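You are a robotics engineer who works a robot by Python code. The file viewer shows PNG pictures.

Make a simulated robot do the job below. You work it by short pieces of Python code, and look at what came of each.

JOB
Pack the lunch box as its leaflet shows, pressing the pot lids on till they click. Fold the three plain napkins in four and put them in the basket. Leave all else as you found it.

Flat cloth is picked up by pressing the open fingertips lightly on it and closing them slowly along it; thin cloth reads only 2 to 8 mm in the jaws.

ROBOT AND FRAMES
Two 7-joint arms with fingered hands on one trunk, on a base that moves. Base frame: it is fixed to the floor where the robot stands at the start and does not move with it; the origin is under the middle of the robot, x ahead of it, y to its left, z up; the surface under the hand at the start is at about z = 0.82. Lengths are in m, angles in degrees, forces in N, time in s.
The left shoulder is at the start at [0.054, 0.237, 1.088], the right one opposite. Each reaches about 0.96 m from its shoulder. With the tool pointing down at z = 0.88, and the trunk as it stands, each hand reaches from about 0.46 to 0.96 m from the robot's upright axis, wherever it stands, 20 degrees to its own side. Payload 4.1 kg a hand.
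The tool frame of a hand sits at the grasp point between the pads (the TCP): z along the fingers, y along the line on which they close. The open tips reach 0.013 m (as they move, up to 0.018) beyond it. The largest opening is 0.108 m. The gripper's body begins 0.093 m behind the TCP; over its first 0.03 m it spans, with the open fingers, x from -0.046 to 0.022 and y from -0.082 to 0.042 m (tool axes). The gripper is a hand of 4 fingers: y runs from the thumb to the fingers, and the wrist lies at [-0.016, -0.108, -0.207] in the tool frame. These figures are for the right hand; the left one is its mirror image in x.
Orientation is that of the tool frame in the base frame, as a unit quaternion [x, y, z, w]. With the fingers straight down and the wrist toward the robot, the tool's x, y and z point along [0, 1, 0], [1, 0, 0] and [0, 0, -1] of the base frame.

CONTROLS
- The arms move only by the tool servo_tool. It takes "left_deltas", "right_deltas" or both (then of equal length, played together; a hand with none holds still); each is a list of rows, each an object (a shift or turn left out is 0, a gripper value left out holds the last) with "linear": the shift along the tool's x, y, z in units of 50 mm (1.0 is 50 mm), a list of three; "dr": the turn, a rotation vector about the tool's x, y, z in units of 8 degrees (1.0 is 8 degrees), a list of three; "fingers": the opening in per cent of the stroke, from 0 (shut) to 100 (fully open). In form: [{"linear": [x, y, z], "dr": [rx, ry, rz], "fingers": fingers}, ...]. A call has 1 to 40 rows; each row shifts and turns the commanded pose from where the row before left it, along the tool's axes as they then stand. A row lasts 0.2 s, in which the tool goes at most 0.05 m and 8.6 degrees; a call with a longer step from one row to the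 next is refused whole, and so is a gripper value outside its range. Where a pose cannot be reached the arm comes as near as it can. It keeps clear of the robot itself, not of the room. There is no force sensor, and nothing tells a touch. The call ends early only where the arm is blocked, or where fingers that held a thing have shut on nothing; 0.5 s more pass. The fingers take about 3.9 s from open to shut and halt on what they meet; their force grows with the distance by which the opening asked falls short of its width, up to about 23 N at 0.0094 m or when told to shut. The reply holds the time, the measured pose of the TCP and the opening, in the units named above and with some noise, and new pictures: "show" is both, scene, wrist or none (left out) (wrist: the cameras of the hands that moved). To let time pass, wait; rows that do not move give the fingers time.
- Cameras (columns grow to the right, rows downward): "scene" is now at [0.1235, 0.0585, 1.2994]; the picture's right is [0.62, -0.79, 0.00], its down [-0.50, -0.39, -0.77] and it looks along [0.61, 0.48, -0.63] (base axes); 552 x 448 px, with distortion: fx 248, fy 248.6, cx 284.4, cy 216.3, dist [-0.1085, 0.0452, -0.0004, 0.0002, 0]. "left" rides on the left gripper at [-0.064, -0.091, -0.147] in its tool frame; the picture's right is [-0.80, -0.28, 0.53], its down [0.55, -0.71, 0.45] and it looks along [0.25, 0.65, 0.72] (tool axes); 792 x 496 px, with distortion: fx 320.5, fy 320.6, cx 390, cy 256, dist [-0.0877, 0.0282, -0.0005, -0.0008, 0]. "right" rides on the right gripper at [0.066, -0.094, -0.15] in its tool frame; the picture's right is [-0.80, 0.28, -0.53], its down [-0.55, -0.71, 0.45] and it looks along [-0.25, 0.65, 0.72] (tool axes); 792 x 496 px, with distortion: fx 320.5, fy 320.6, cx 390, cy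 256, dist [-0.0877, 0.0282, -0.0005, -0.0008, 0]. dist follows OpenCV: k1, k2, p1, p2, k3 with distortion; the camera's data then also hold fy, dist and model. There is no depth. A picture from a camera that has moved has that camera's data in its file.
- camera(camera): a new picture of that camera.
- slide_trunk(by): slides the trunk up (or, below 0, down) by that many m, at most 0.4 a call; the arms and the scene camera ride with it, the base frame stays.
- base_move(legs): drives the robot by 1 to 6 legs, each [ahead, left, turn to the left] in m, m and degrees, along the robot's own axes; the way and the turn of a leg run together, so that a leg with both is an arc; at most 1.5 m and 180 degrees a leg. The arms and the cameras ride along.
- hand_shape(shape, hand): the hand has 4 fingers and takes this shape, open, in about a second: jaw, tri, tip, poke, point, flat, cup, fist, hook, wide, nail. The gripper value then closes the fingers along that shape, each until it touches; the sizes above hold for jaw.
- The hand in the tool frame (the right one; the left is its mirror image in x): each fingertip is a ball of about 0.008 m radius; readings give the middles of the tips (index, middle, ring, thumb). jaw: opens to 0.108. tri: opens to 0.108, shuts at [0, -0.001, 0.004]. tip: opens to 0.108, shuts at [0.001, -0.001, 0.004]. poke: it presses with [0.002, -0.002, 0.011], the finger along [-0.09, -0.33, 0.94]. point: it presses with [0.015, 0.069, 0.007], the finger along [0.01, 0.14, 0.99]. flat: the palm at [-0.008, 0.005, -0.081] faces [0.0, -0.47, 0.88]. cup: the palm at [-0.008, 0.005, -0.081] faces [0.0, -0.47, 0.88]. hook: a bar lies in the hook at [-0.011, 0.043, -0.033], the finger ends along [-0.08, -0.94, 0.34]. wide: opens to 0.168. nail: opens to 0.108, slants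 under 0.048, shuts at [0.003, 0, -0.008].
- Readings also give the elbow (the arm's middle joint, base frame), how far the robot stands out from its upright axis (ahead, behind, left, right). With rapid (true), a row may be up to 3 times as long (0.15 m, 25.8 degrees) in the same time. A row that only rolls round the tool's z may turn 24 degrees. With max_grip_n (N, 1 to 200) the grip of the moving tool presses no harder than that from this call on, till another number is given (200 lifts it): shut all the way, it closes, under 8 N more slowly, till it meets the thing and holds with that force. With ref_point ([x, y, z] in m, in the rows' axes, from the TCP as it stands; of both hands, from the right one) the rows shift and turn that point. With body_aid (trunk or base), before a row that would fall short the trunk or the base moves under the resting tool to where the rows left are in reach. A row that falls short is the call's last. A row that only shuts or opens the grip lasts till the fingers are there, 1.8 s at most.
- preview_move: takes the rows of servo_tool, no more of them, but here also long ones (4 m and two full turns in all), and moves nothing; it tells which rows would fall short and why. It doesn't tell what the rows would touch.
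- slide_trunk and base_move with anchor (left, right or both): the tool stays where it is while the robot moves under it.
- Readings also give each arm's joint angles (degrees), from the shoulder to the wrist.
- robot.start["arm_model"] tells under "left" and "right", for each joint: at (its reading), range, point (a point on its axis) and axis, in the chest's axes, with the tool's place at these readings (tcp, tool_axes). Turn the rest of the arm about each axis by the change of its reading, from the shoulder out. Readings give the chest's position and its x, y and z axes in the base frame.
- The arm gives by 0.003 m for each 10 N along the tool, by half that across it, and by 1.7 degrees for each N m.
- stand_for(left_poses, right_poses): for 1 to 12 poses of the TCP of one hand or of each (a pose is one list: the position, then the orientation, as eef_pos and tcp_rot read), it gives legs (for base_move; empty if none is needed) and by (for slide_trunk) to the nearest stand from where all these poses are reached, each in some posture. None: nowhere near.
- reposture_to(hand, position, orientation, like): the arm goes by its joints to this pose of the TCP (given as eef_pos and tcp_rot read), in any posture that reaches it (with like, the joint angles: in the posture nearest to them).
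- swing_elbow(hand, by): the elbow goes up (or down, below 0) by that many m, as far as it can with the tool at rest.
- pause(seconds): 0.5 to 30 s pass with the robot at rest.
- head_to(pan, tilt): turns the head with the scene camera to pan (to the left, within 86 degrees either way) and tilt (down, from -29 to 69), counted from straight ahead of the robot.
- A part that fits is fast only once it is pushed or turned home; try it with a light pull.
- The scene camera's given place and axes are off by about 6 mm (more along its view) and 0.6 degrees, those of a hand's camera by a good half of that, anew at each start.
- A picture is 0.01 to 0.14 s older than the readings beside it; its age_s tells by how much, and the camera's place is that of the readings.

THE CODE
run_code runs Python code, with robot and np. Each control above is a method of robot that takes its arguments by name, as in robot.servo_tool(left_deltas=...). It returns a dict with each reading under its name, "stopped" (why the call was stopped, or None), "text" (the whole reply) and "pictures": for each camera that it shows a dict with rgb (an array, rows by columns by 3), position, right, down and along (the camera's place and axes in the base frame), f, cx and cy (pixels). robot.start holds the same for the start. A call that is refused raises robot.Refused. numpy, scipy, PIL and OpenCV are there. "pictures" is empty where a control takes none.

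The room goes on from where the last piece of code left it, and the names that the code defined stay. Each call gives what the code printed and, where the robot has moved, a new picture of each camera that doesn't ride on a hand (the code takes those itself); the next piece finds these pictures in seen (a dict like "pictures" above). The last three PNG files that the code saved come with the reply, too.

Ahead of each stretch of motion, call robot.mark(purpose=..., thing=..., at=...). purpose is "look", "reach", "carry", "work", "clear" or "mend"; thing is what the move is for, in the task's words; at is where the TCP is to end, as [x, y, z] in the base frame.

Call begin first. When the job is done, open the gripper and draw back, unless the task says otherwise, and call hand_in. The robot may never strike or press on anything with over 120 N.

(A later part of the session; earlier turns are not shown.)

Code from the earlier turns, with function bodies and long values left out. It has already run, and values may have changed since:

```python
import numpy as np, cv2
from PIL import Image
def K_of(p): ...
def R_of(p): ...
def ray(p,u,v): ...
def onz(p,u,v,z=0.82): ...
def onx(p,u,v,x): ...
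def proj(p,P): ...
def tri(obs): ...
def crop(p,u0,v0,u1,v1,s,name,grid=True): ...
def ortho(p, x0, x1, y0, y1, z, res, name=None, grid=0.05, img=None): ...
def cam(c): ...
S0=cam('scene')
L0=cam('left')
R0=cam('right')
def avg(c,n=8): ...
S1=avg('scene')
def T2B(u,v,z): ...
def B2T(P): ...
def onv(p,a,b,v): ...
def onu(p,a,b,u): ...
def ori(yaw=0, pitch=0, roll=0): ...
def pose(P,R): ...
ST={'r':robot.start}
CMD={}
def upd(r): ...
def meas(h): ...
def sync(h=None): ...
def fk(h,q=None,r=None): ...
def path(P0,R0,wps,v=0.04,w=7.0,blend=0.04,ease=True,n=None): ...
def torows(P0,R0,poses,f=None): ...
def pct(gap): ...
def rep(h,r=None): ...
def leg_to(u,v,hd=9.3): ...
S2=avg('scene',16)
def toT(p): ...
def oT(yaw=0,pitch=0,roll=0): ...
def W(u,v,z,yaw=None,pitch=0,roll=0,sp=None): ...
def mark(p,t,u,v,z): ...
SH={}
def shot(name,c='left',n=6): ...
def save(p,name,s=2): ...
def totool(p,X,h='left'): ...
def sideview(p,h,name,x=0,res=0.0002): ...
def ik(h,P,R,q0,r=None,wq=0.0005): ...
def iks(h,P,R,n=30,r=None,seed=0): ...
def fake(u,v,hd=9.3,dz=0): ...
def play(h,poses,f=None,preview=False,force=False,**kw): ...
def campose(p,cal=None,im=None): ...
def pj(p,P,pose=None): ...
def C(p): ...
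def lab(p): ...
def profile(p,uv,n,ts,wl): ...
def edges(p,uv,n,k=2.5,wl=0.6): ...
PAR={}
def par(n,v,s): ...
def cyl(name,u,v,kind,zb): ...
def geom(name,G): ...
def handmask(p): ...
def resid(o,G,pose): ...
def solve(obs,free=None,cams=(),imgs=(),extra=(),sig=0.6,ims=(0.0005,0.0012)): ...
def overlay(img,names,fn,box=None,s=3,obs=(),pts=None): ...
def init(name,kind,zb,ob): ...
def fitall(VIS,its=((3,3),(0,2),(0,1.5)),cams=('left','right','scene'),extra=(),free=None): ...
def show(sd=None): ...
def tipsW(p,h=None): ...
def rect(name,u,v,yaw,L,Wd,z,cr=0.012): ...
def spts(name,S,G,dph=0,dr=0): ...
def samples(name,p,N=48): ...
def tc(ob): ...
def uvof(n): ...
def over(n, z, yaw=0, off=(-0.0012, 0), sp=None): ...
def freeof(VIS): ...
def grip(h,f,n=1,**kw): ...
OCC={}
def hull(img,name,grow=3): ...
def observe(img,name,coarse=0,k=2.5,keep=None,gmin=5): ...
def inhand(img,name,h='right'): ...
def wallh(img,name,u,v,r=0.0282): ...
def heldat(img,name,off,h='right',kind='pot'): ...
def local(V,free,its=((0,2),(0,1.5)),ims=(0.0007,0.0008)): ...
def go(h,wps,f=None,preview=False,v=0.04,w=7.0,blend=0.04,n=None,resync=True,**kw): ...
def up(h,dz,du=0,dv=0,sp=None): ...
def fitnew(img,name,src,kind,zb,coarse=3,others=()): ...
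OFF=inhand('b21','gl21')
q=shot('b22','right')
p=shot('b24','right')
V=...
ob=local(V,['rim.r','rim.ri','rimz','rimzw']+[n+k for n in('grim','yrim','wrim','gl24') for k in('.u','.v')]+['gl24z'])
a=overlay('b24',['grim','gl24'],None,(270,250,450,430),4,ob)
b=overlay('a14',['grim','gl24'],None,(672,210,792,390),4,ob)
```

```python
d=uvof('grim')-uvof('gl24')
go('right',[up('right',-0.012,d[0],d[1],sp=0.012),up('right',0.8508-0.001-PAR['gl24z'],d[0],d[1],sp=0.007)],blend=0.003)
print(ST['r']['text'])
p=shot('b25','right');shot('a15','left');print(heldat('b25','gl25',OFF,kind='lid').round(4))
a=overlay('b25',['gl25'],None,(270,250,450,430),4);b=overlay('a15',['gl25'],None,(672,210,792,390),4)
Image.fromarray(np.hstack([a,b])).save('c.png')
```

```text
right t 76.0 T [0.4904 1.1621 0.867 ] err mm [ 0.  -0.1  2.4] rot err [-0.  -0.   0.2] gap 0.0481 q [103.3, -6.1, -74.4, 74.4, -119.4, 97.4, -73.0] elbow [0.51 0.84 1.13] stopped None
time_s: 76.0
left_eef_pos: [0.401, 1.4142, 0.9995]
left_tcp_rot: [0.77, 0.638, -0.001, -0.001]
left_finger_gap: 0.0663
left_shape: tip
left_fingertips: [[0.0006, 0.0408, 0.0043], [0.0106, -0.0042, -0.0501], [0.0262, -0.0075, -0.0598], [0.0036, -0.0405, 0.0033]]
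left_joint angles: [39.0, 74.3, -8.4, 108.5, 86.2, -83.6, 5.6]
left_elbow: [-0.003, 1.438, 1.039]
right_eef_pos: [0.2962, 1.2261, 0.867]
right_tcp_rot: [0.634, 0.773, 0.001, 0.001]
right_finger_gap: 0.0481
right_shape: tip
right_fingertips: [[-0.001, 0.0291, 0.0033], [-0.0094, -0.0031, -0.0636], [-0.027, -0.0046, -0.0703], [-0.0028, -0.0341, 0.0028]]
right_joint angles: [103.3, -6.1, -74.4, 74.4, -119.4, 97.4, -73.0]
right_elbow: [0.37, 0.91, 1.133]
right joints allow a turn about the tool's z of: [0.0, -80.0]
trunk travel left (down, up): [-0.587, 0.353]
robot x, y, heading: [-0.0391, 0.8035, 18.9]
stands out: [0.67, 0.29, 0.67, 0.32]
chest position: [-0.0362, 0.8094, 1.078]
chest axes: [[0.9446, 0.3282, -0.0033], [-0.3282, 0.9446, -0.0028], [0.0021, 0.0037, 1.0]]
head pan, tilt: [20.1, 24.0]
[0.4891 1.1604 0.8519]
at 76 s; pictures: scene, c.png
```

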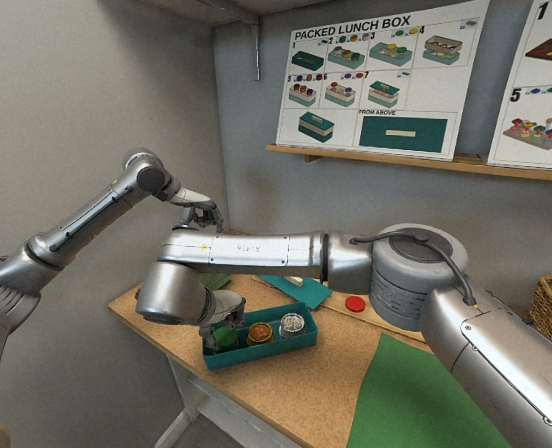

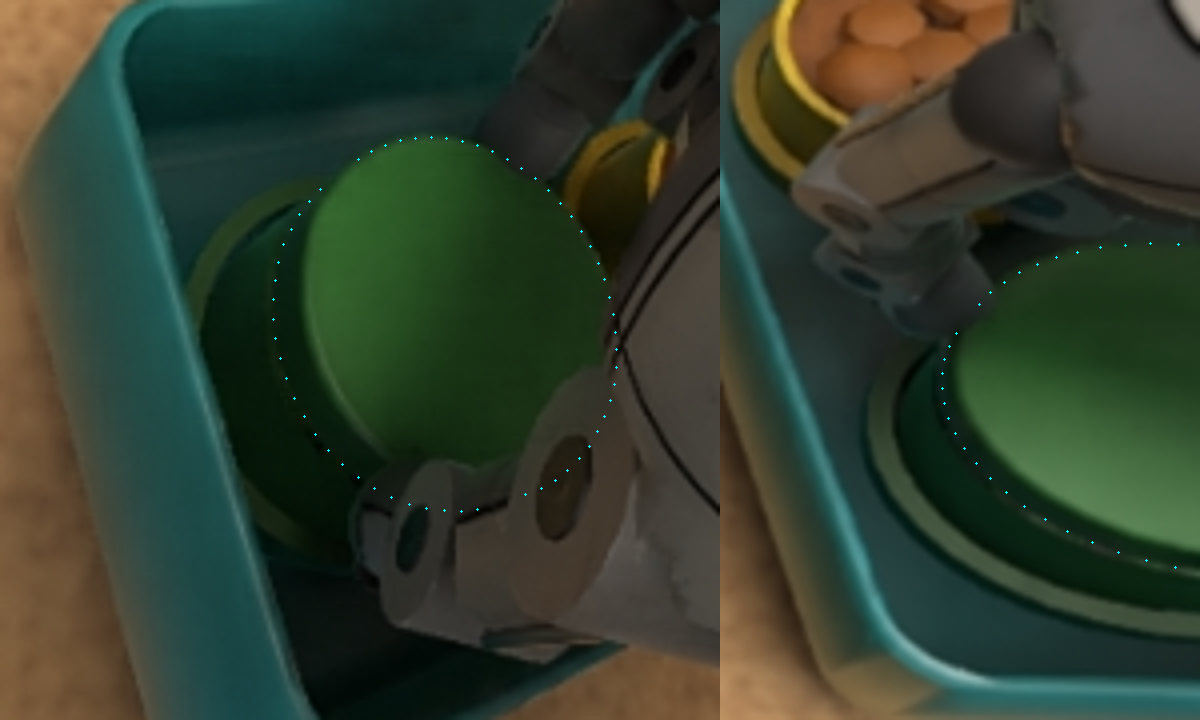

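```python
def cup(h,dz,du=0,dv=0,sp=None): return (CMD[h][0]+T2B(du,dv,dz),None,sp)
mark('work','green lid',*uvof('grim'),0.874)
r=grip('right',pct(0.058))
go('right',[cup('right',0.020)],v=0.01,resync=False)
shot('a16','left');shot('b26','right')
grip('right',pct(0.014))
p=shot('b27','right');tp=p['right_tips'];print((tp[0]+tp[3])/2)
a=overlay('b26',['gl25'],None,(270,250,450,430),4);b=overlay('a16',['gl25'],None,(672,210,792,390),4)
Image.fromarray(np.hstack([a,b])).save('c.png');crop(SH['a16'],682,260,792,370,10,'d.png')
```

```text
right t 77.5 T [0.4899 1.1623 0.8641] err mm [-0.6  0.1 -0.5] rot err [-0.   0.2  0.2] gap 0.0593 q [103.1, -6.2, -74.6, 74.5, -119.5, 97.3, -72.8] elbow [0.51 0.84 1.13] stopped None
[[0.0, 0.0358, 0.0047], [-0.0087, -0.0034, -0.0527], [-0.0269, -0.0074, -0.0621], [-0.0035, -0.0373, 0.0029]]
right t 78.5 T [0.49   1.162  0.8842] err mm [-0.4 -0.3 -0.4] rot err [-0.  -0.   0.2] gap 0.0596 q [106.7, -5.1, -75.6, 74.4, -115.5, 96.0, -72.5] elbow [0.51 0.84 1.16] stopped None
right t 80.3 T [0.4898 1.162  0.8841] err mm [-0.6 -0.2 -0.5] rot err [-0.   0.2  0.2] gap 0.0122 q [106.6, -5.1, -75.6, 74.4, -115.5, 96.0, -72.5] elbow [0.51 0.84 1.16] stopped None
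[[0.0008, 0.0144, 0.0052], [-0.0095, -0.0044, -0.0512], [-0.0267, -0.0075, -0.0599], [-0.0004, -0.0165, 0.0032]]
[ 0.0002  -0.00105  0.0042 ]
at 80 s; pictures: scene, c.png, d.png
```

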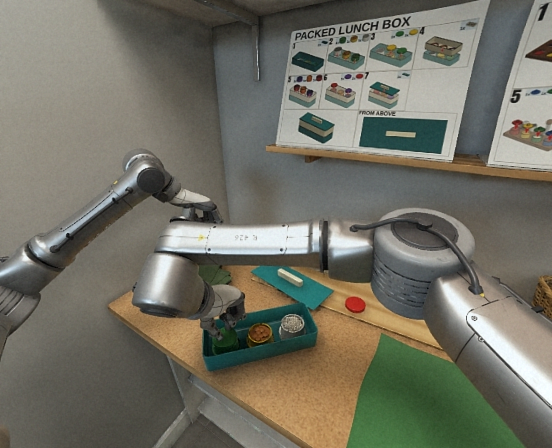

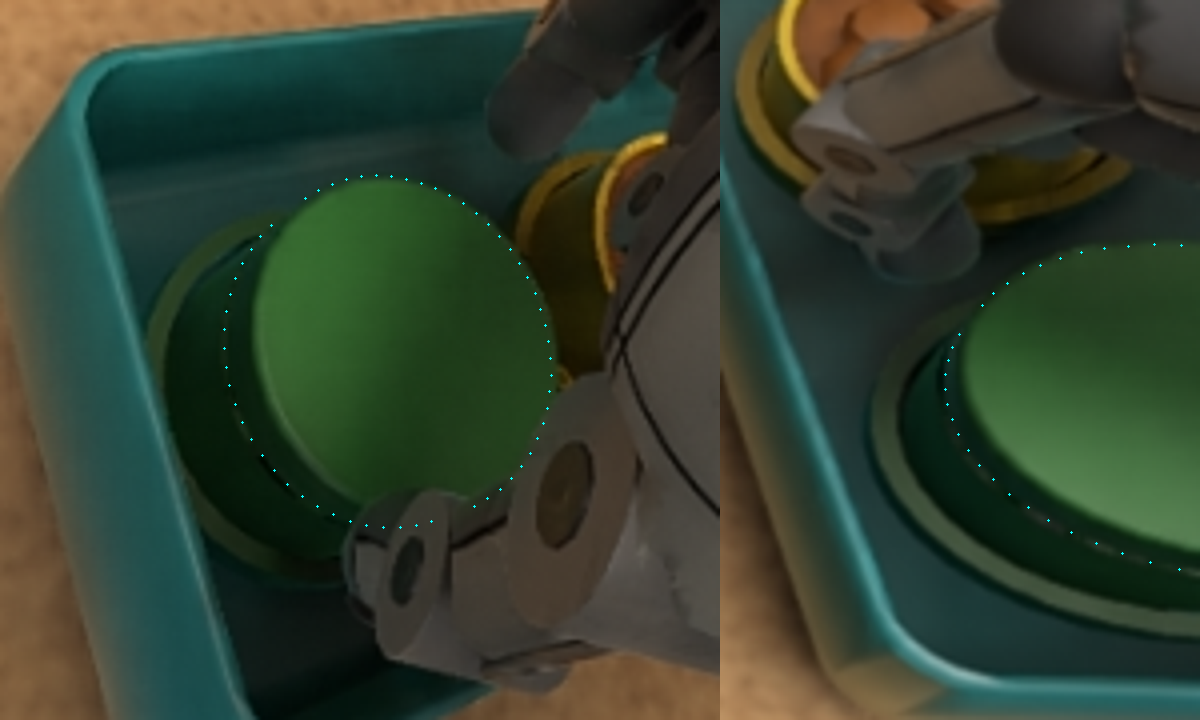

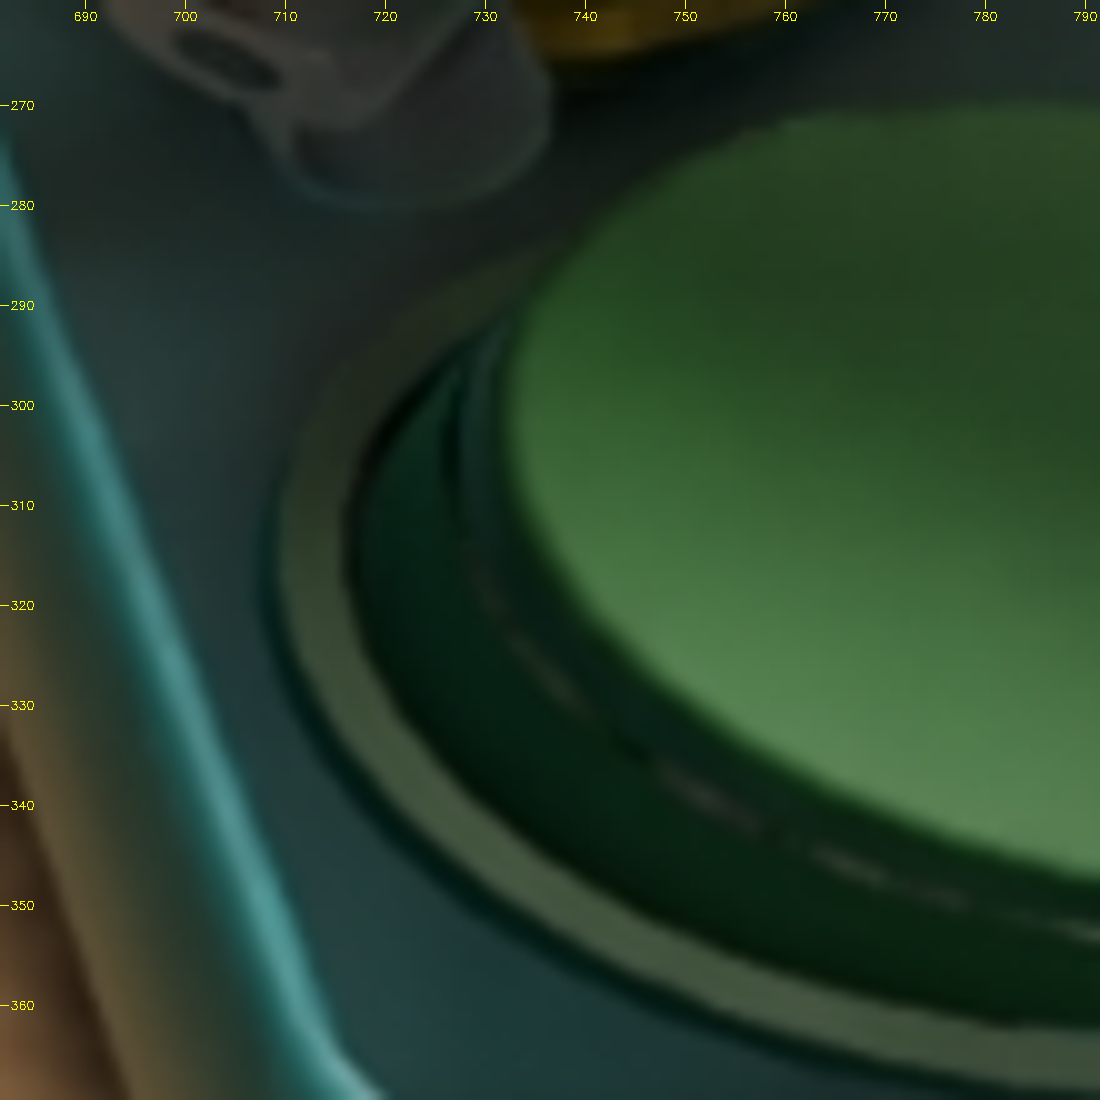

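```python
def zto(h,z,sp=None,du=0,dv=0): return cup(h,z-B2T(CMD[h][0])[2],du,dv,sp)
ims=[SH['a16']['rgb']]
for i,z in enumerate((0.872,0.866)):
    r=go('right',[zto('right',z)],v=0.004,resync=False);print(r['right_fingertips'][0],r['right_fingertips'][3])
    ims.append(shot(f'a17_{i}','left')['rgb'])
def gam(a,g=0.6): return (255*(a/255.)**g).astype('uint8')
Image.fromarray(np.hstack([cv2.resize(gam(a[280:375,702:792]),None,fx=6,fy=6,interpolation=cv2.INTER_CUBIC) for a in ims])).save('c.png')
```

```text
right t 81.4 T [0.4903 1.1623 0.8777] err mm [-0.2  0.1  5.7] rot err [0.1 0.2 0.2] gap 0.0149 q [107.2, -5.2, -77.4, 74.1, -114.3, 94.1, -71.6] elbow [0.51 0.84 1.16] stopped None
[0.001, 0.0152, 0.0046] [-0.0001, -0.015, 0.0029]
right t 82.3 T [0.4907 1.1625 0.8771] err mm [ 0.3  0.2 11.1] rot err [ 0.6 -0.   0.2] gap 0.0175 q [108.2, -5.2, -78.8, 73.8, -113.2, 92.7, -71.1] elbow [0.51 0.84 1.16] stopped None
[0.0007, 0.0147, 0.0038] [-0.0002, -0.0156, 0.0027]
at 82 s; pictures: scene, c.png
```

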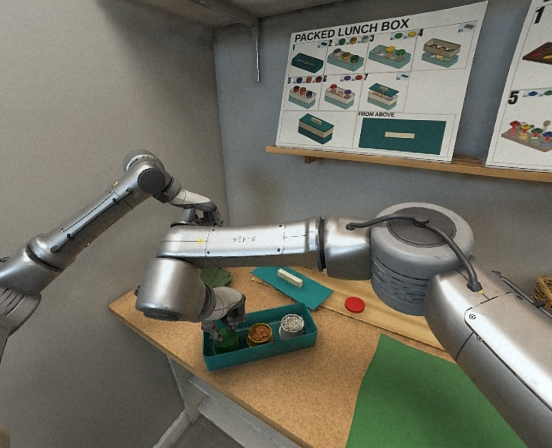

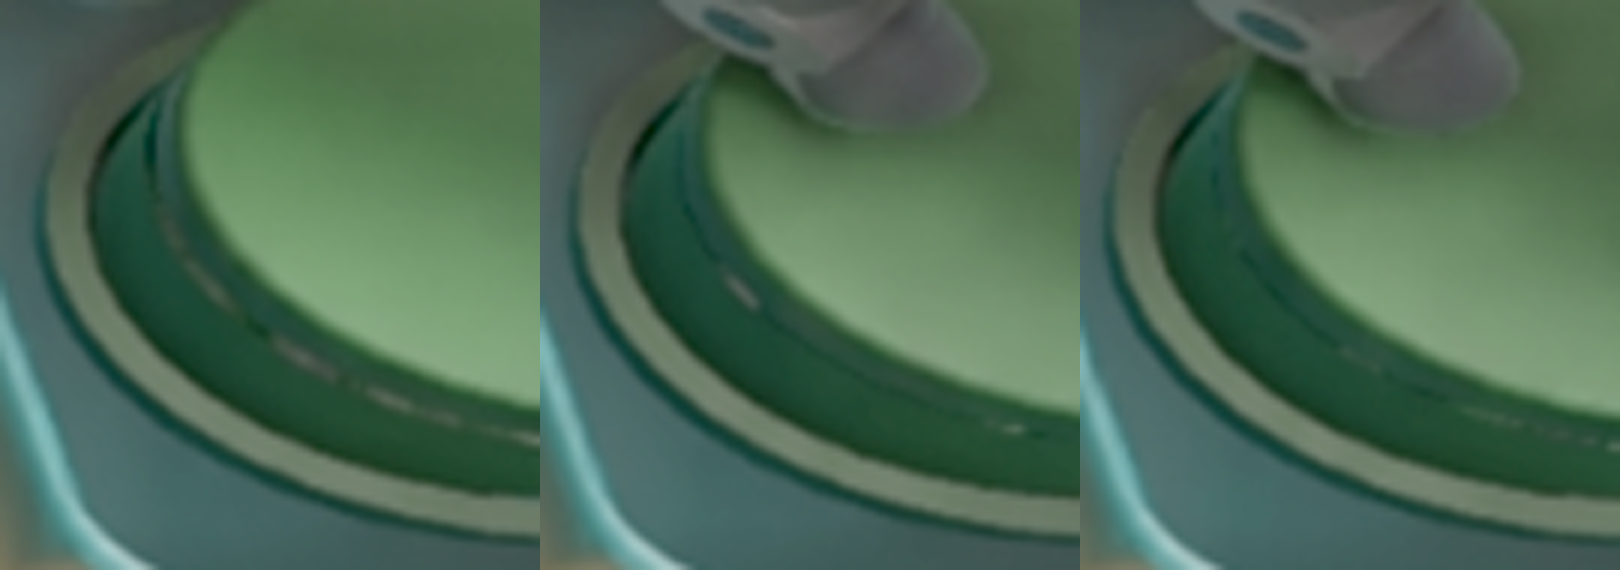

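```python
go('right',[zto('right',0.884)],v=0.01,resync=False)
grip('right',pct(0.059))
ims=[SH['a16']['rgb'],shot('a18','left')['rgb']];shot('b28','right')
go('right',[zto('right',0.8655)],v=0.01,resync=False)
grip('right',0,max_grip_n=8)
shot('b29','right')
go('right',[cup('right',0.005)],v=0.003,resync=False)
ims.append(shot('a19','left')['rgb']);shot('b30','right')
Image.fromarray(np.hstack([cv2.resize(gam(a[280:375,702:792]),None,fx=6,fy=6,interpolation=cv2.INTER_CUBIC) for a in ims])).save('c.png')
Image.fromarray(np.hstack([cv2.resize(gam(SH[a]['rgb'][270:410,300:430]),None,fx=5,fy=5,interpolation=cv2.INTER_CUBIC) for a in('b29','b30')])).save('d.png')
```

```text
right t 83.2 T [0.4899 1.162  0.8844] err mm [-0.5 -0.2  0.4] rot err [-0.   0.2  0.2] gap 0.0141 q [109.0, -4.7, -78.2, 74.1, -112.3, 93.3, -71.5] elbow [0.51 0.84 1.17] stopped None
right t 84.5 T [0.4905 1.1622 0.884 ] err mm [ 0. -0.  0.] rot err [-0.   0.2  0.2] gap 0.0565 q [109.0, -4.7, -78.3, 74.1, -112.3, 93.3, -71.5] elbow [0.5  0.84 1.17] stopped None
[[0.0004, 0.0367, 0.0036], [-0.0086, -0.0036, -0.0507], [-0.0274, -0.0072, -0.0605], [-0.0042, -0.0389, 0.003]]
right t 85.4 T [0.4899 1.1622 0.866 ] err mm [-0.6 -0.   0.5] rot err [-0.   0.2  0.2] gap 0.0565 q [107.8, -5.6, -79.7, 73.9, -113.2, 92.4, -70.5] elbow [0.5  0.84 1.16] stopped None
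right t 86.7 T [0.4897 1.1623 0.8661] err mm [-0.8  0.1  0.6] rot err [-0.   0.2  0.2] gap 0.047 q [107.8, -5.6, -79.7, 73.9, -113.2, 92.4, -70.5] elbow [0.5  0.84 1.16] stopped None
[[0.0002, 0.0306, 0.0042], [-0.0089, -0.0037, -0.0579], [-0.0275, -0.0069, -0.067], [-0.003, -0.0316, 0.0034]]
right t 87.7 T [0.4898 1.1623 0.8701] err mm [-0.7  0.1 -0.4] rot err [-0.   0.2  0.2] gap 0.0476 q [108.1, -5.4, -79.4, 74.0, -112.9, 92.6, -70.7] elbow [0.5  0.84 1.16] stopped None
at 88 s; pictures: scene, c.png, d.png
```

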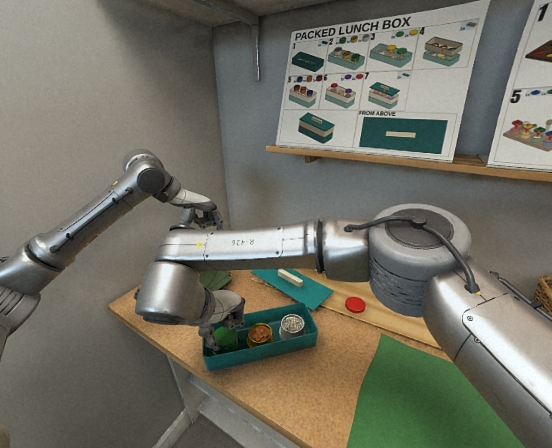

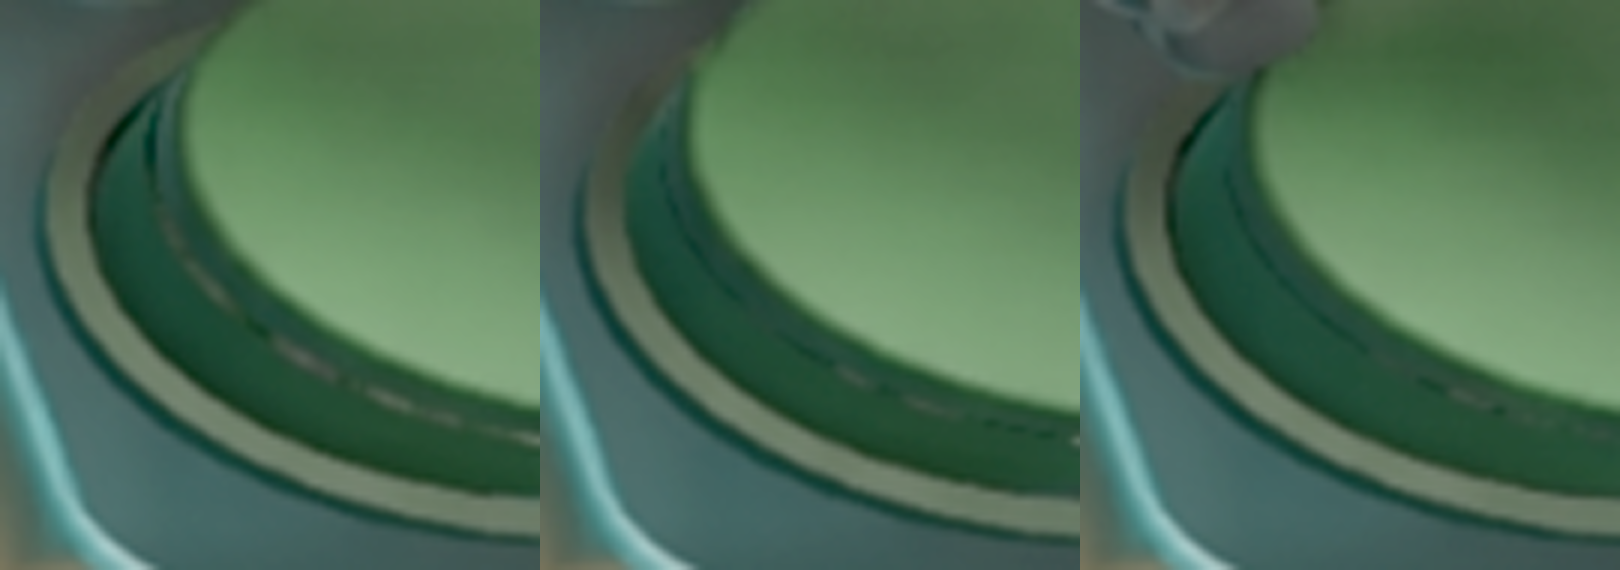

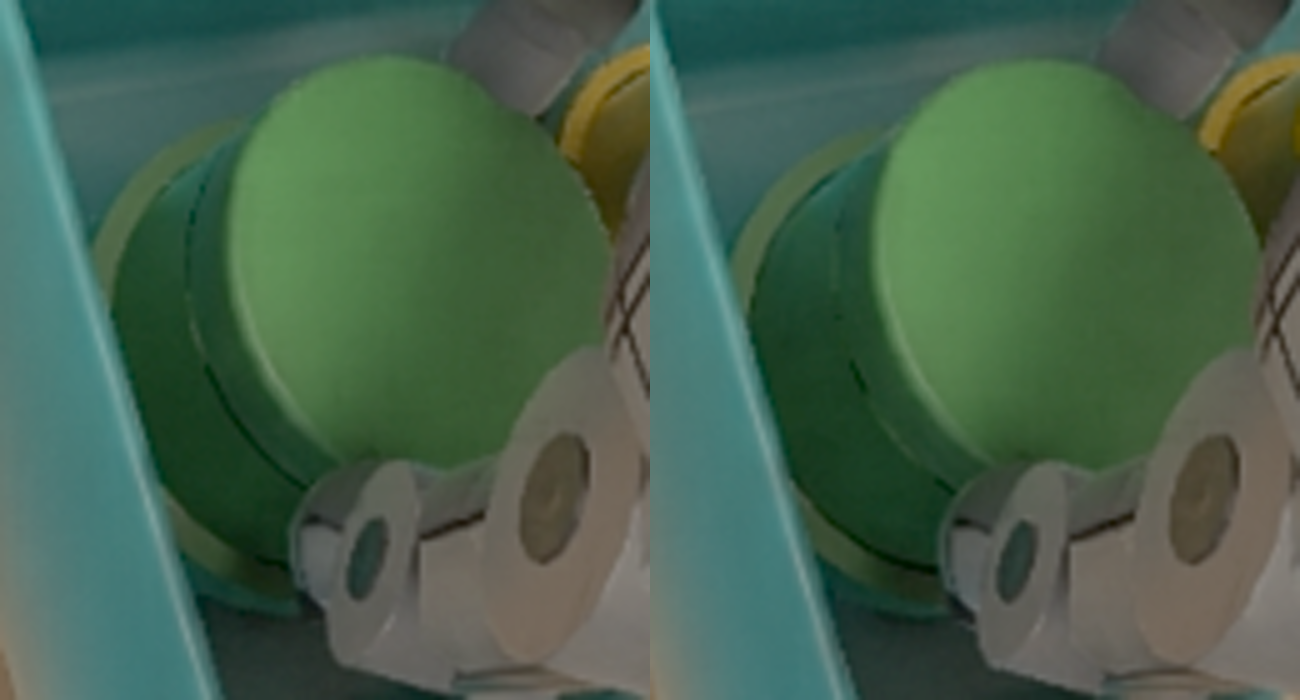

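```python
go('right',[cup('right',-0.005)],v=0.003,resync=False)
mark('clear','green lid',0.49,1.162,0.90)
grip('right',pct(0.061))
SH['L0']=toT(L0);SH['L0']['cam']='left';SH['R0']=toT(R0);SH['R0']['cam']='right';SH['S1']=toT(S1);SH['S1']['cam']='scene';SH['S0']=toT(S0);SH['S0']['cam']='scene';SH['S2']=toT(S2);SH['S2']['cam']='scene'
print('front-left rim');tc([('L0',319,101),('b1',372,284),('S1',345,297)])
print('back-left rim');tc([('L0',296,74),('b1',443,183),('S1',382,279)])
print('front-right rim');tc([('R0',120,65),('S1',457,353),('b1',590,470)])
crop(SH['b1'],320,160,620,490,4,'c.png')
```

```text
right t 88.5 T [0.4898 1.1622 0.8659] err mm [-0.7 -0.   0.4] rot err [-0.  -0.   0.2] gap 0.0476 q [107.8, -5.6, -79.8, 74.0, -113.2, 92.3, -70.5] elbow [0.5  0.84 1.16] stopped None
right t 90.0 T [0.4901 1.1621 0.8658] err mm [-0.3 -0.2  0.3] rot err [-0.   0.2  0.2] gap 0.0626 q [107.8, -5.6, -79.8, 74.0, -113.2, 92.3, -70.5] elbow [0.5  0.84 1.16] stopped None
[[0.0003, 0.0379, 0.0043], [-0.0086, -0.0041, -0.052], [-0.0269, -0.0066, -0.0603], [-0.0036, -0.0394, 0.003]]
front-left rim
[0.721  0.5396 0.9372] [array([ 1.6, -1.7]), array([-0.3, -3.2]), array([-0.7,  0.3])]
back-left rim
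[0.9454 0.5369 0.9333] [array([-0.1, -1.8]), array([-1.2, -1.5]), array([-0.1,  0.7])]
front-right rim
[0.7178 0.2028 0.9358] [array([-1.4,  0.5]), array([ 1., -1.]), array([-1.9,  0.6])]
at 90 s; pictures: scene, c.png
```

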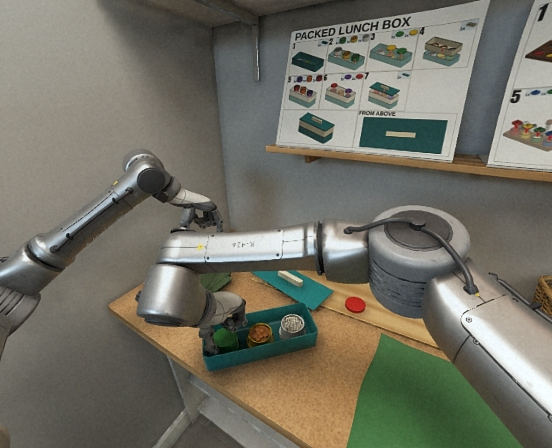

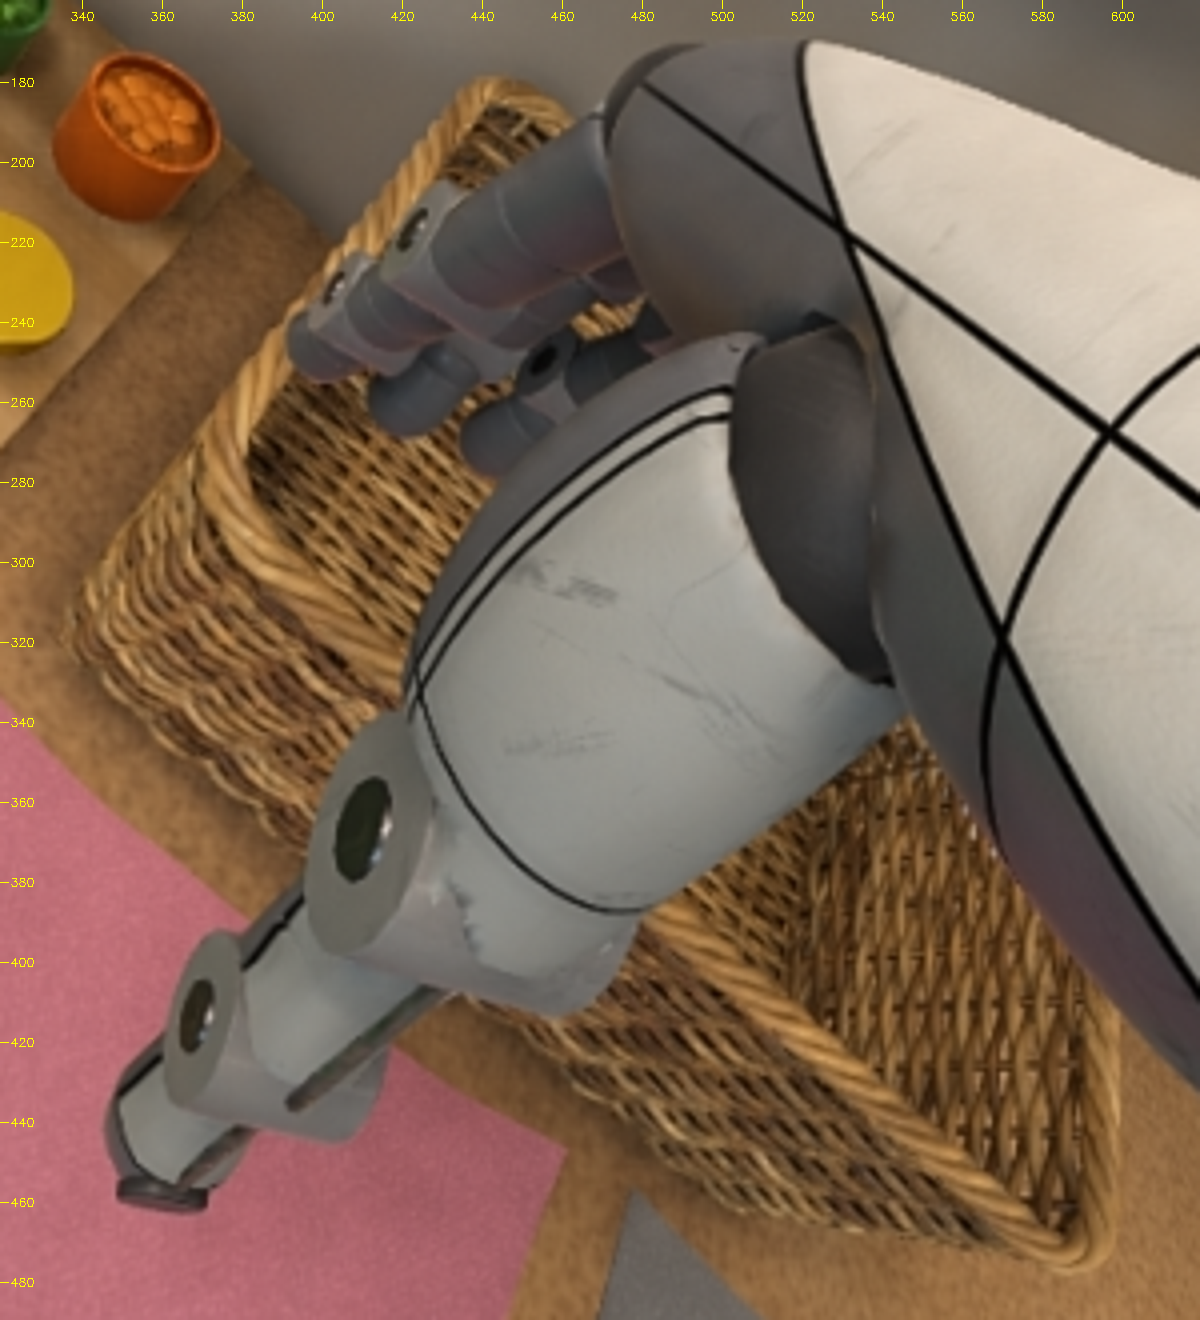

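```python
mark('reach','yellow lid',*uvof('ylid'),0.84)
go('right',[cup('right',0.045,sp=0.022),W(0.775,0.66,0.905,6),over('ylid',0.866,8,off=(-0.001,-0.001),sp=0.03)],blend=0.02,v=0.047,resync=False)
p=shot('b31','right');shot('a20','left')
ob=fitnew('b31','yl31','ylid','lid','board');print(uvof('ylid'))
overlay('b31',['yl31','orange','plid'],'r.png',(150,100,560,496),3,ob,pts=tipsW(p))
overlay('a20',[],'c.png',(592,100,792,400),3)
```

```text
right t 94.2 T [0.8145 0.622  0.8653] err mm [ 2.2  1.  -0.7] rot err [-0.3  0.   0.4] gap 0.0627 q [85.7, 73.1, -88.6, 94.7, -108.1, 50.7, -128.2] elbow [0.51 0.34 1.17] stopped None
b31 [-0. -0. -0.] [ 0.  0. -0.] [('yl31', 35, 0.18)]
{'yl31.u': (0.8126, 0.0001), 'yl31.v': (0.6214, 0.0002)}
[0.81149067 0.61991924]
at 94 s; pictures: scene, r.png, c.png
```

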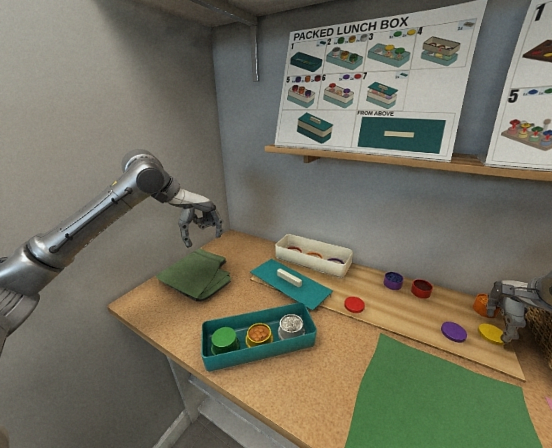

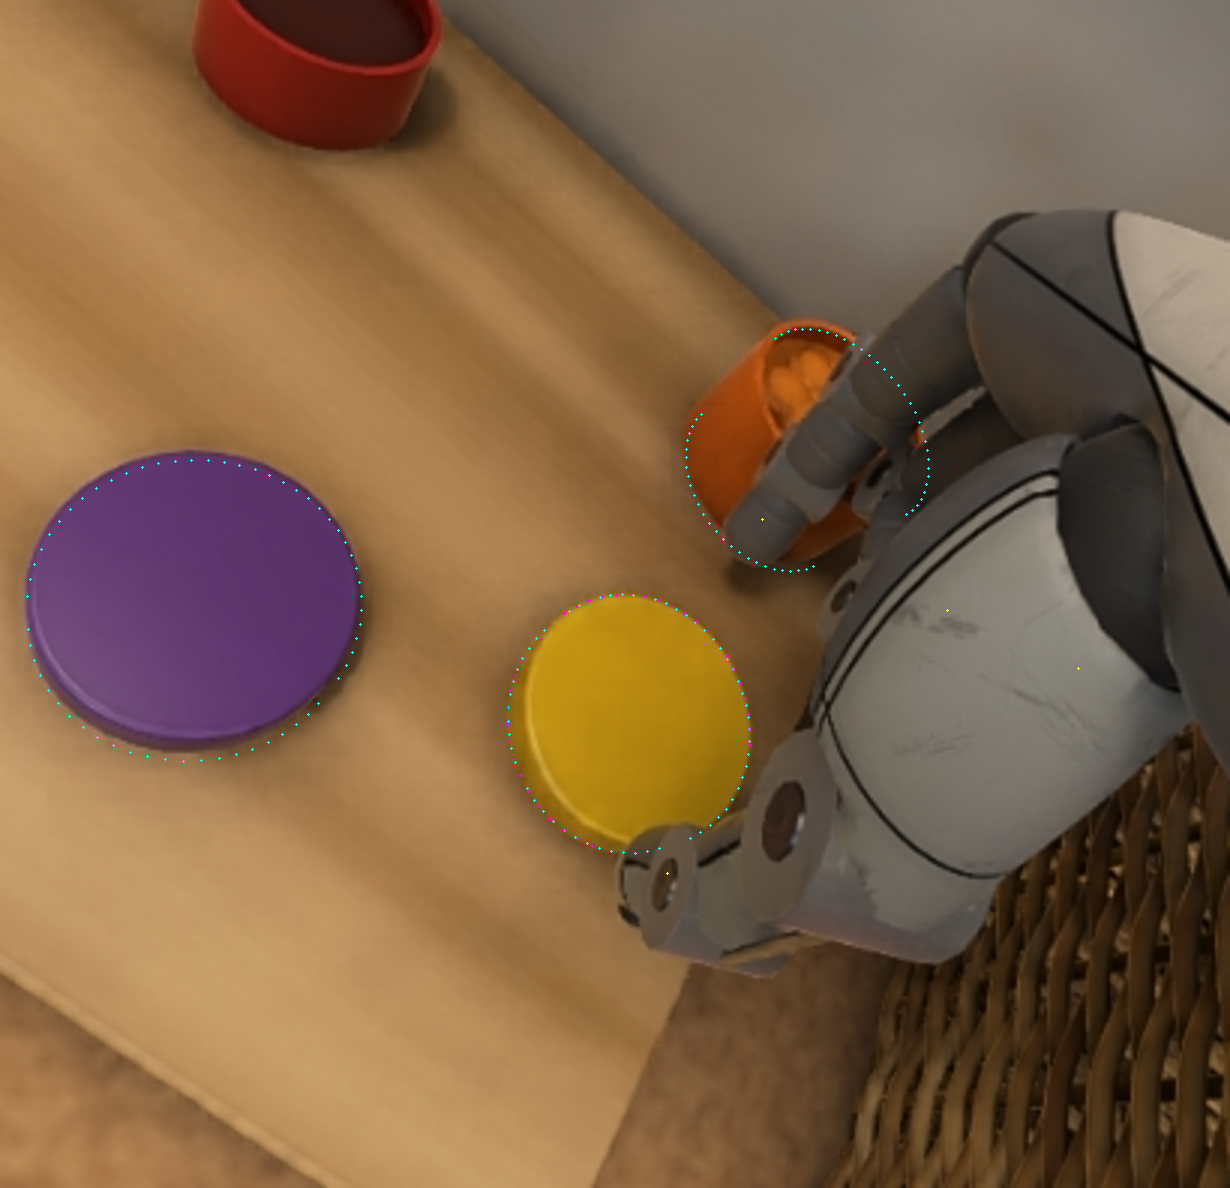

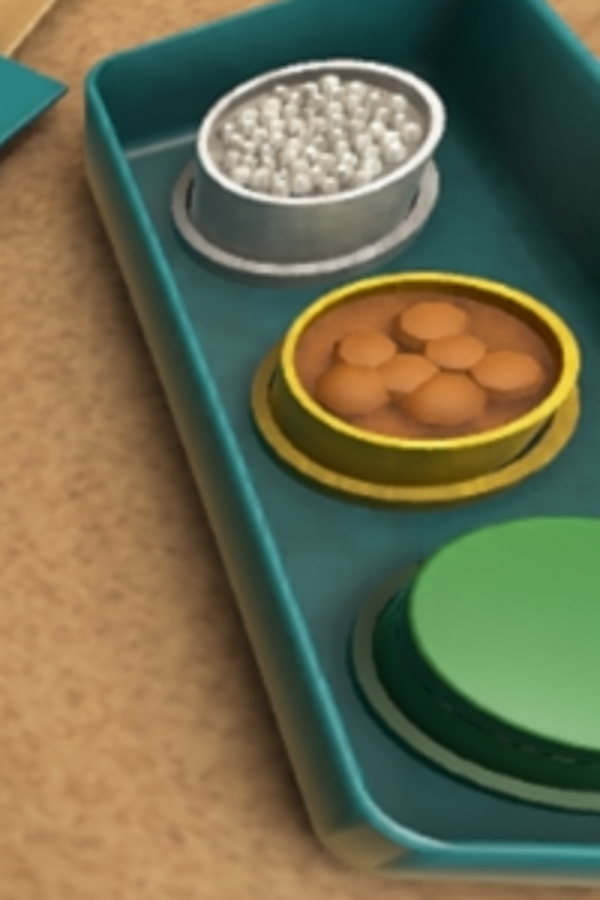

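```python
go('right',[over('yl31',0.8395,8,off=(-0.001,-0.001))],v=0.010)
grip('right',0,max_grip_n=8)
p=shot('b32','right');ob=fitnew('b32','yl32','yl31','lid','board');OFF=inhand('b32','yl32');print(OFF.round(4))
mark('carry','yellow lid',*uvof('yrim'),0.866)
go('right',[cup('right',0.06,-0.01,0.005,sp=0.02),W(0.60,1.04,0.908,2),over('yrim',0.891,2,off=OFF[:2],sp=0.03)],v=0.047,blend=0.025,resync=False)
p=shot('b33','right');shot('a21','left');print(heldat('b33','yl33',OFF,kind='lid').round(4))
OCC['b33']=['yl33'];OCC['a21']=['yl33',[(650,100),(792,100),(792,160),(700,195),(655,175)]]
ob=local({'b33':['yrim','yring','yl33'],'a21':['yrim','rlid','purple','yl33']},['yl33.u','yl33.v','yl33z'])
d=uvof('yrim')-uvof('yl33');print(d)
a=overlay('b33',['yrim','yl33'],None,(270,250,450,430),4,ob);b=overlay('a21',['yrim','yl33'],None,(642,120,792,300),4,ob)
Image.fromarray(np.hstack([a,b])).save('c.png')
```

```text
right t 95.3 T [0.8135 0.6223 0.841 ] err mm [-0.  -0.2  1.5] rot err [-0.2 -0.  -0.2] gap 0.0627 q [83.7, 72.1, -89.0, 94.9, -111.3, 49.4, -125.2] elbow [0.51 0.34 1.16] stopped None
right t 97.0 T [0.813  0.6227 0.8412] err mm [-0.4  0.2  1.7] rot err [ 0.4  0.1 -0.1] gap 0.0469 q [83.5, 72.2, -88.9, 94.8, -110.8, 49.0, -125.4] elbow [0.51 0.34 1.16] stopped None
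[[-0.0006, 0.0286, 0.0035], [-0.009, -0.0044, -0.0567], [-0.027, -0.0082, -0.0648], [-0.0028, -0.034, 0.0033]]
b32 [ 0. -0. -0.] [ 0.  0. -0.] [('yl32', 26, 0.11)]
{'yl32.u': (0.8111, 0.0002), 'yl32.v': (0.6217, 0.0002)}
[-0.0008 -0.002   0.0157]
right t 101.0 T [0.5476 1.1074 0.8928] err mm [1.  1.1 1.8] rot err [0.3 0.  0.1] gap 0.0466 q [107.9, 6.3, -81.4, 82.5, -111.1, 89.7, -72.9] elbow [0.54 0.78 1.19] stopped None
[0.5456 1.1066 0.8771]
b33 [ 0.1  0.1 -0.1] [0.   0.01 0.  ] [('yrim', 31, 0.11), ('yring', 44, 0.18), ('yl33', 28, 0.24)]
a21 [-1.2  1.2  1.6] [-0.03 -0.03  0.04] [('yrim', 41, 0.22), ('rlid', 48, 0.23), ('purple', 26, 0.55), ('yl33', 19, 0.15)]
{'yl33.u': (0.5459, 0.0002), 'yl33.v': (1.1069, 0.0002), 'yl33z': (0.8771, 0.0005)}
[-0.00131488 -0.00149373]
at 101 s; pictures: scene, c.png
```

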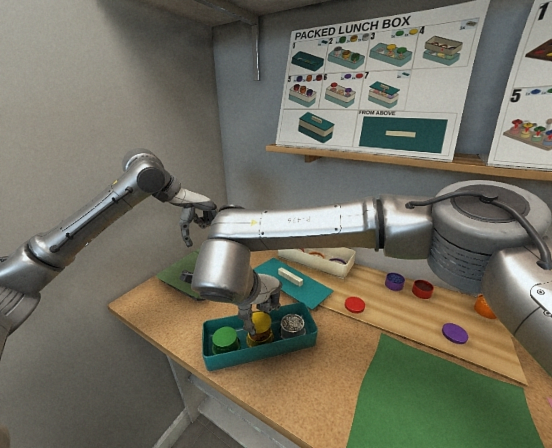

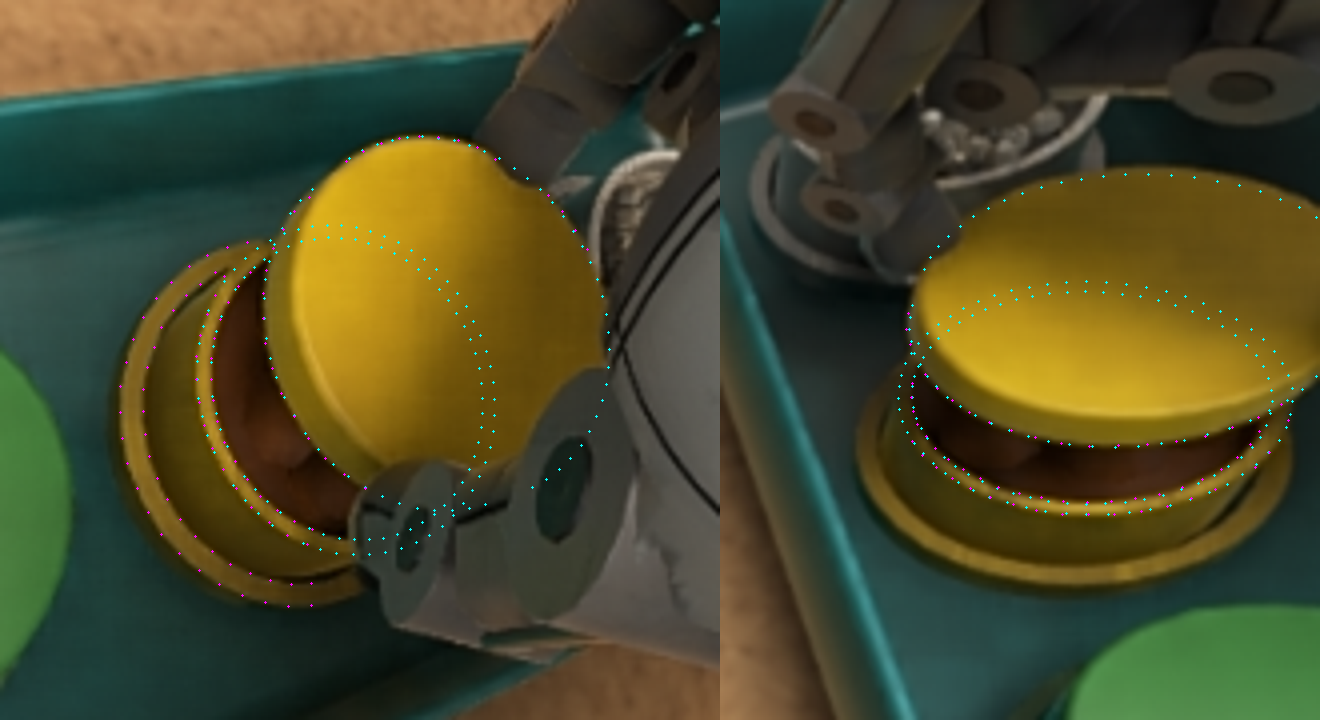

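```python
go('right',[up('right',-0.012,d[0],d[1],sp=0.012),up('right',0.8508-0.0005-PAR['yl33z'],d[0],d[1],sp=0.007)],blend=0.003,max_grip_n=12)
shot('b34','right');shot('a22','left')
def strip(names,box,fn,s=5,g=0.7):
    u0,v0,u1,v1=box;Image.fromarray(np.hstack([cv2.resize(gam(SH[a]['rgb'][v0:v1,u0:u1],g),None,fx=s,fy=s,interpolation=cv2.INTER_CUBIC) for a in names])).save(fn)
mark('work','yellow lid',*uvof('yrim'),0.865)
r=go('right',[cup('right',-0.006)],v=0.003,resync=False);print(r['right_fingertips'])
shot('b35','right');shot('a23','left')
strip(['a22','a23'],(665,165,792,275),'c.png',6);strip(['b34','b35'],(300,270,430,410),'d.png')
```

```text
right t 102.3 T [0.5466 1.1057 0.8682] err mm [ 0.3 -0.2  2.2] rot err [ 0.  -0.2 -0. ] gap 0.0445 q [106.2, 5.3, -83.2, 82.9, -112.7, 88.6, -71.2] elbow [0.55 0.78 1.18] stopped None
right t 103.4 T [0.5469 1.1052 0.8654] err mm [ 0.7 -0.6  5.4] rot err [ 0.2 -0.1 -0.2] gap 0.047 q [106.0, 5.2, -83.5, 82.8, -113.0, 88.4, -71.0] elbow [0.55 0.78 1.17] stopped None
[[0.0002, 0.0284, 0.0039], [-0.0094, -0.0025, -0.0633], [-0.0274, -0.0046, -0.071], [-0.0028, -0.0343, 0.0021]]
at 103 s; pictures: scene, c.png, d.png
```

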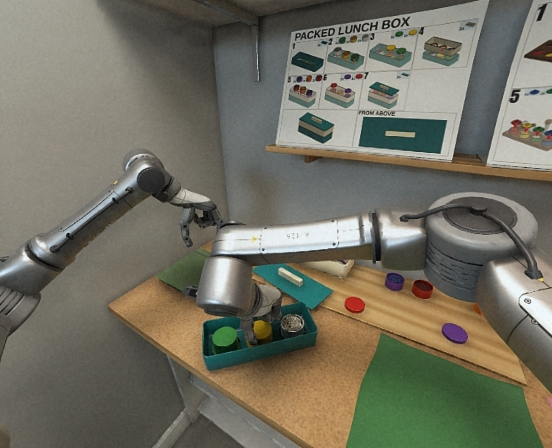

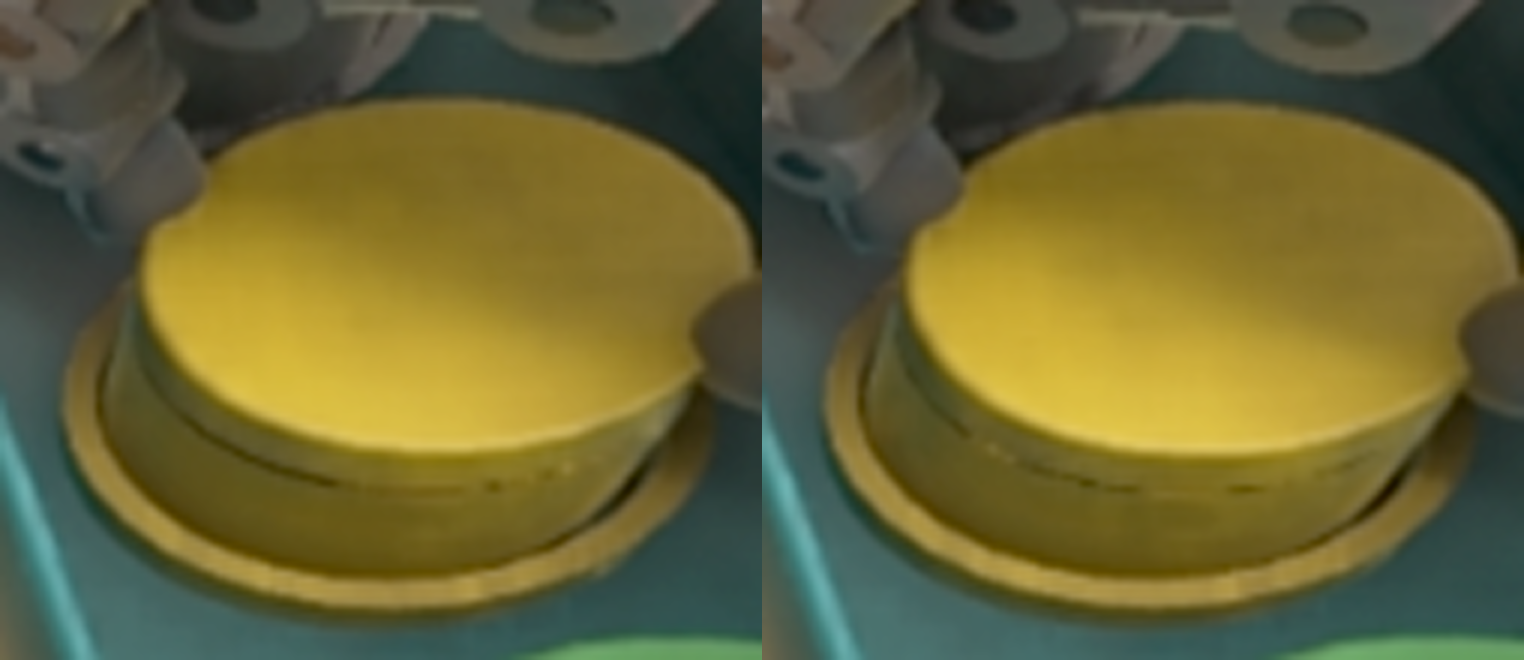

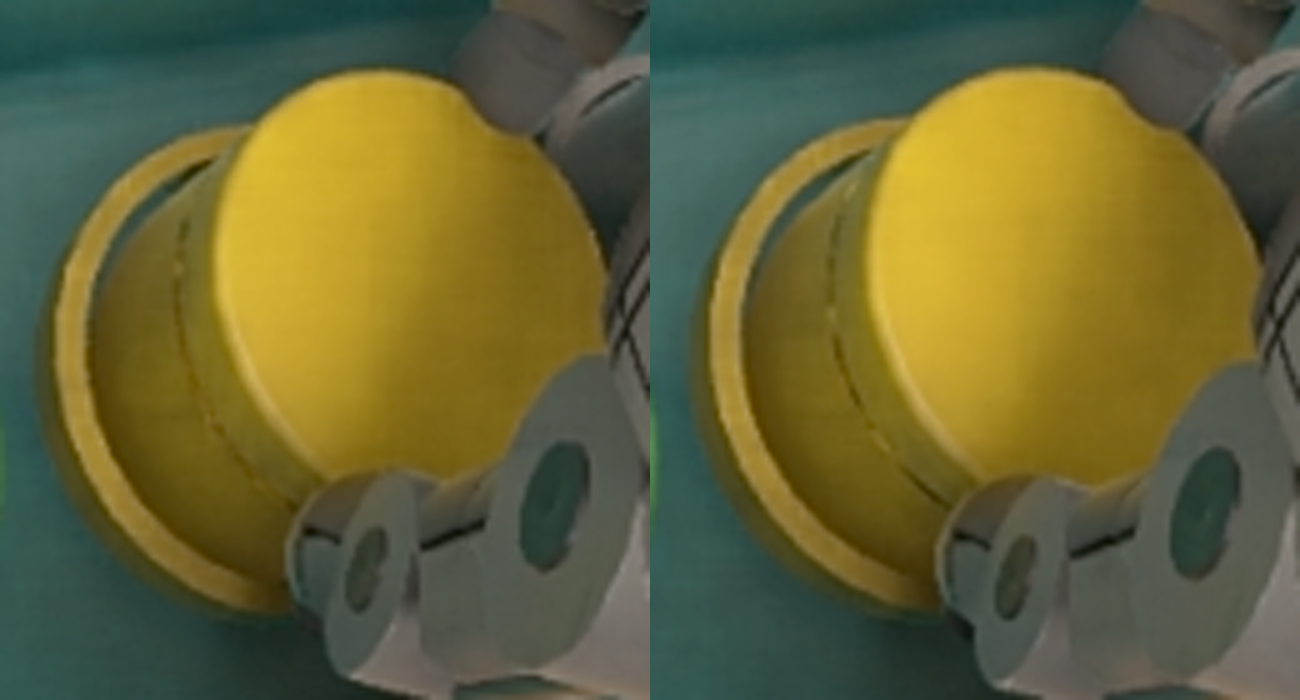

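```python
r=go('right',[cup('right',-0.003)],v=0.003,resync=False);print(r['right_fingertips'])
shot('b36','right');shot('a24','left')
r=go('right',[zto('right',0.8705)],v=0.005,resync=False);print(r['right_fingertips'])
shot('b37','right');shot('a25','left')
strip(['a24','a25'],(665,165,792,275),'c.png',6);strip(['b36','b37'],(300,270,430,410),'d.png')
```

```text
right t 104.1 T [0.5465 1.1053 0.8649] err mm [ 0.3 -0.6  7.9] rot err [ 0.1 -0.2 -0.2] gap 0.0469 q [105.9, 5.1, -83.5, 82.7, -113.1, 88.3, -71.0] elbow [0.55 0.78 1.17] stopped None
[[-0.0004, 0.0293, 0.0032], [-0.0094, -0.0025, -0.0633], [-0.0274, -0.0046, -0.071], [-0.0028, -0.0343, 0.0021]]
right t 105.4 T [0.5465 1.1053 0.8703] err mm [ 0.3 -0.6 -0.2] rot err [0. 0. 0.] gap 0.0456 q [106.4, 5.5, -83.2, 83.0, -112.4, 88.6, -71.3] elbow [0.55 0.78 1.18] stopped None
[[-0.0007, 0.0282, 0.0046], [-0.0094, -0.0025, -0.0633], [-0.0274, -0.0046, -0.071], [-0.0032, -0.0337, 0.0028]]
at 105 s; pictures: scene, c.png, d.png
```

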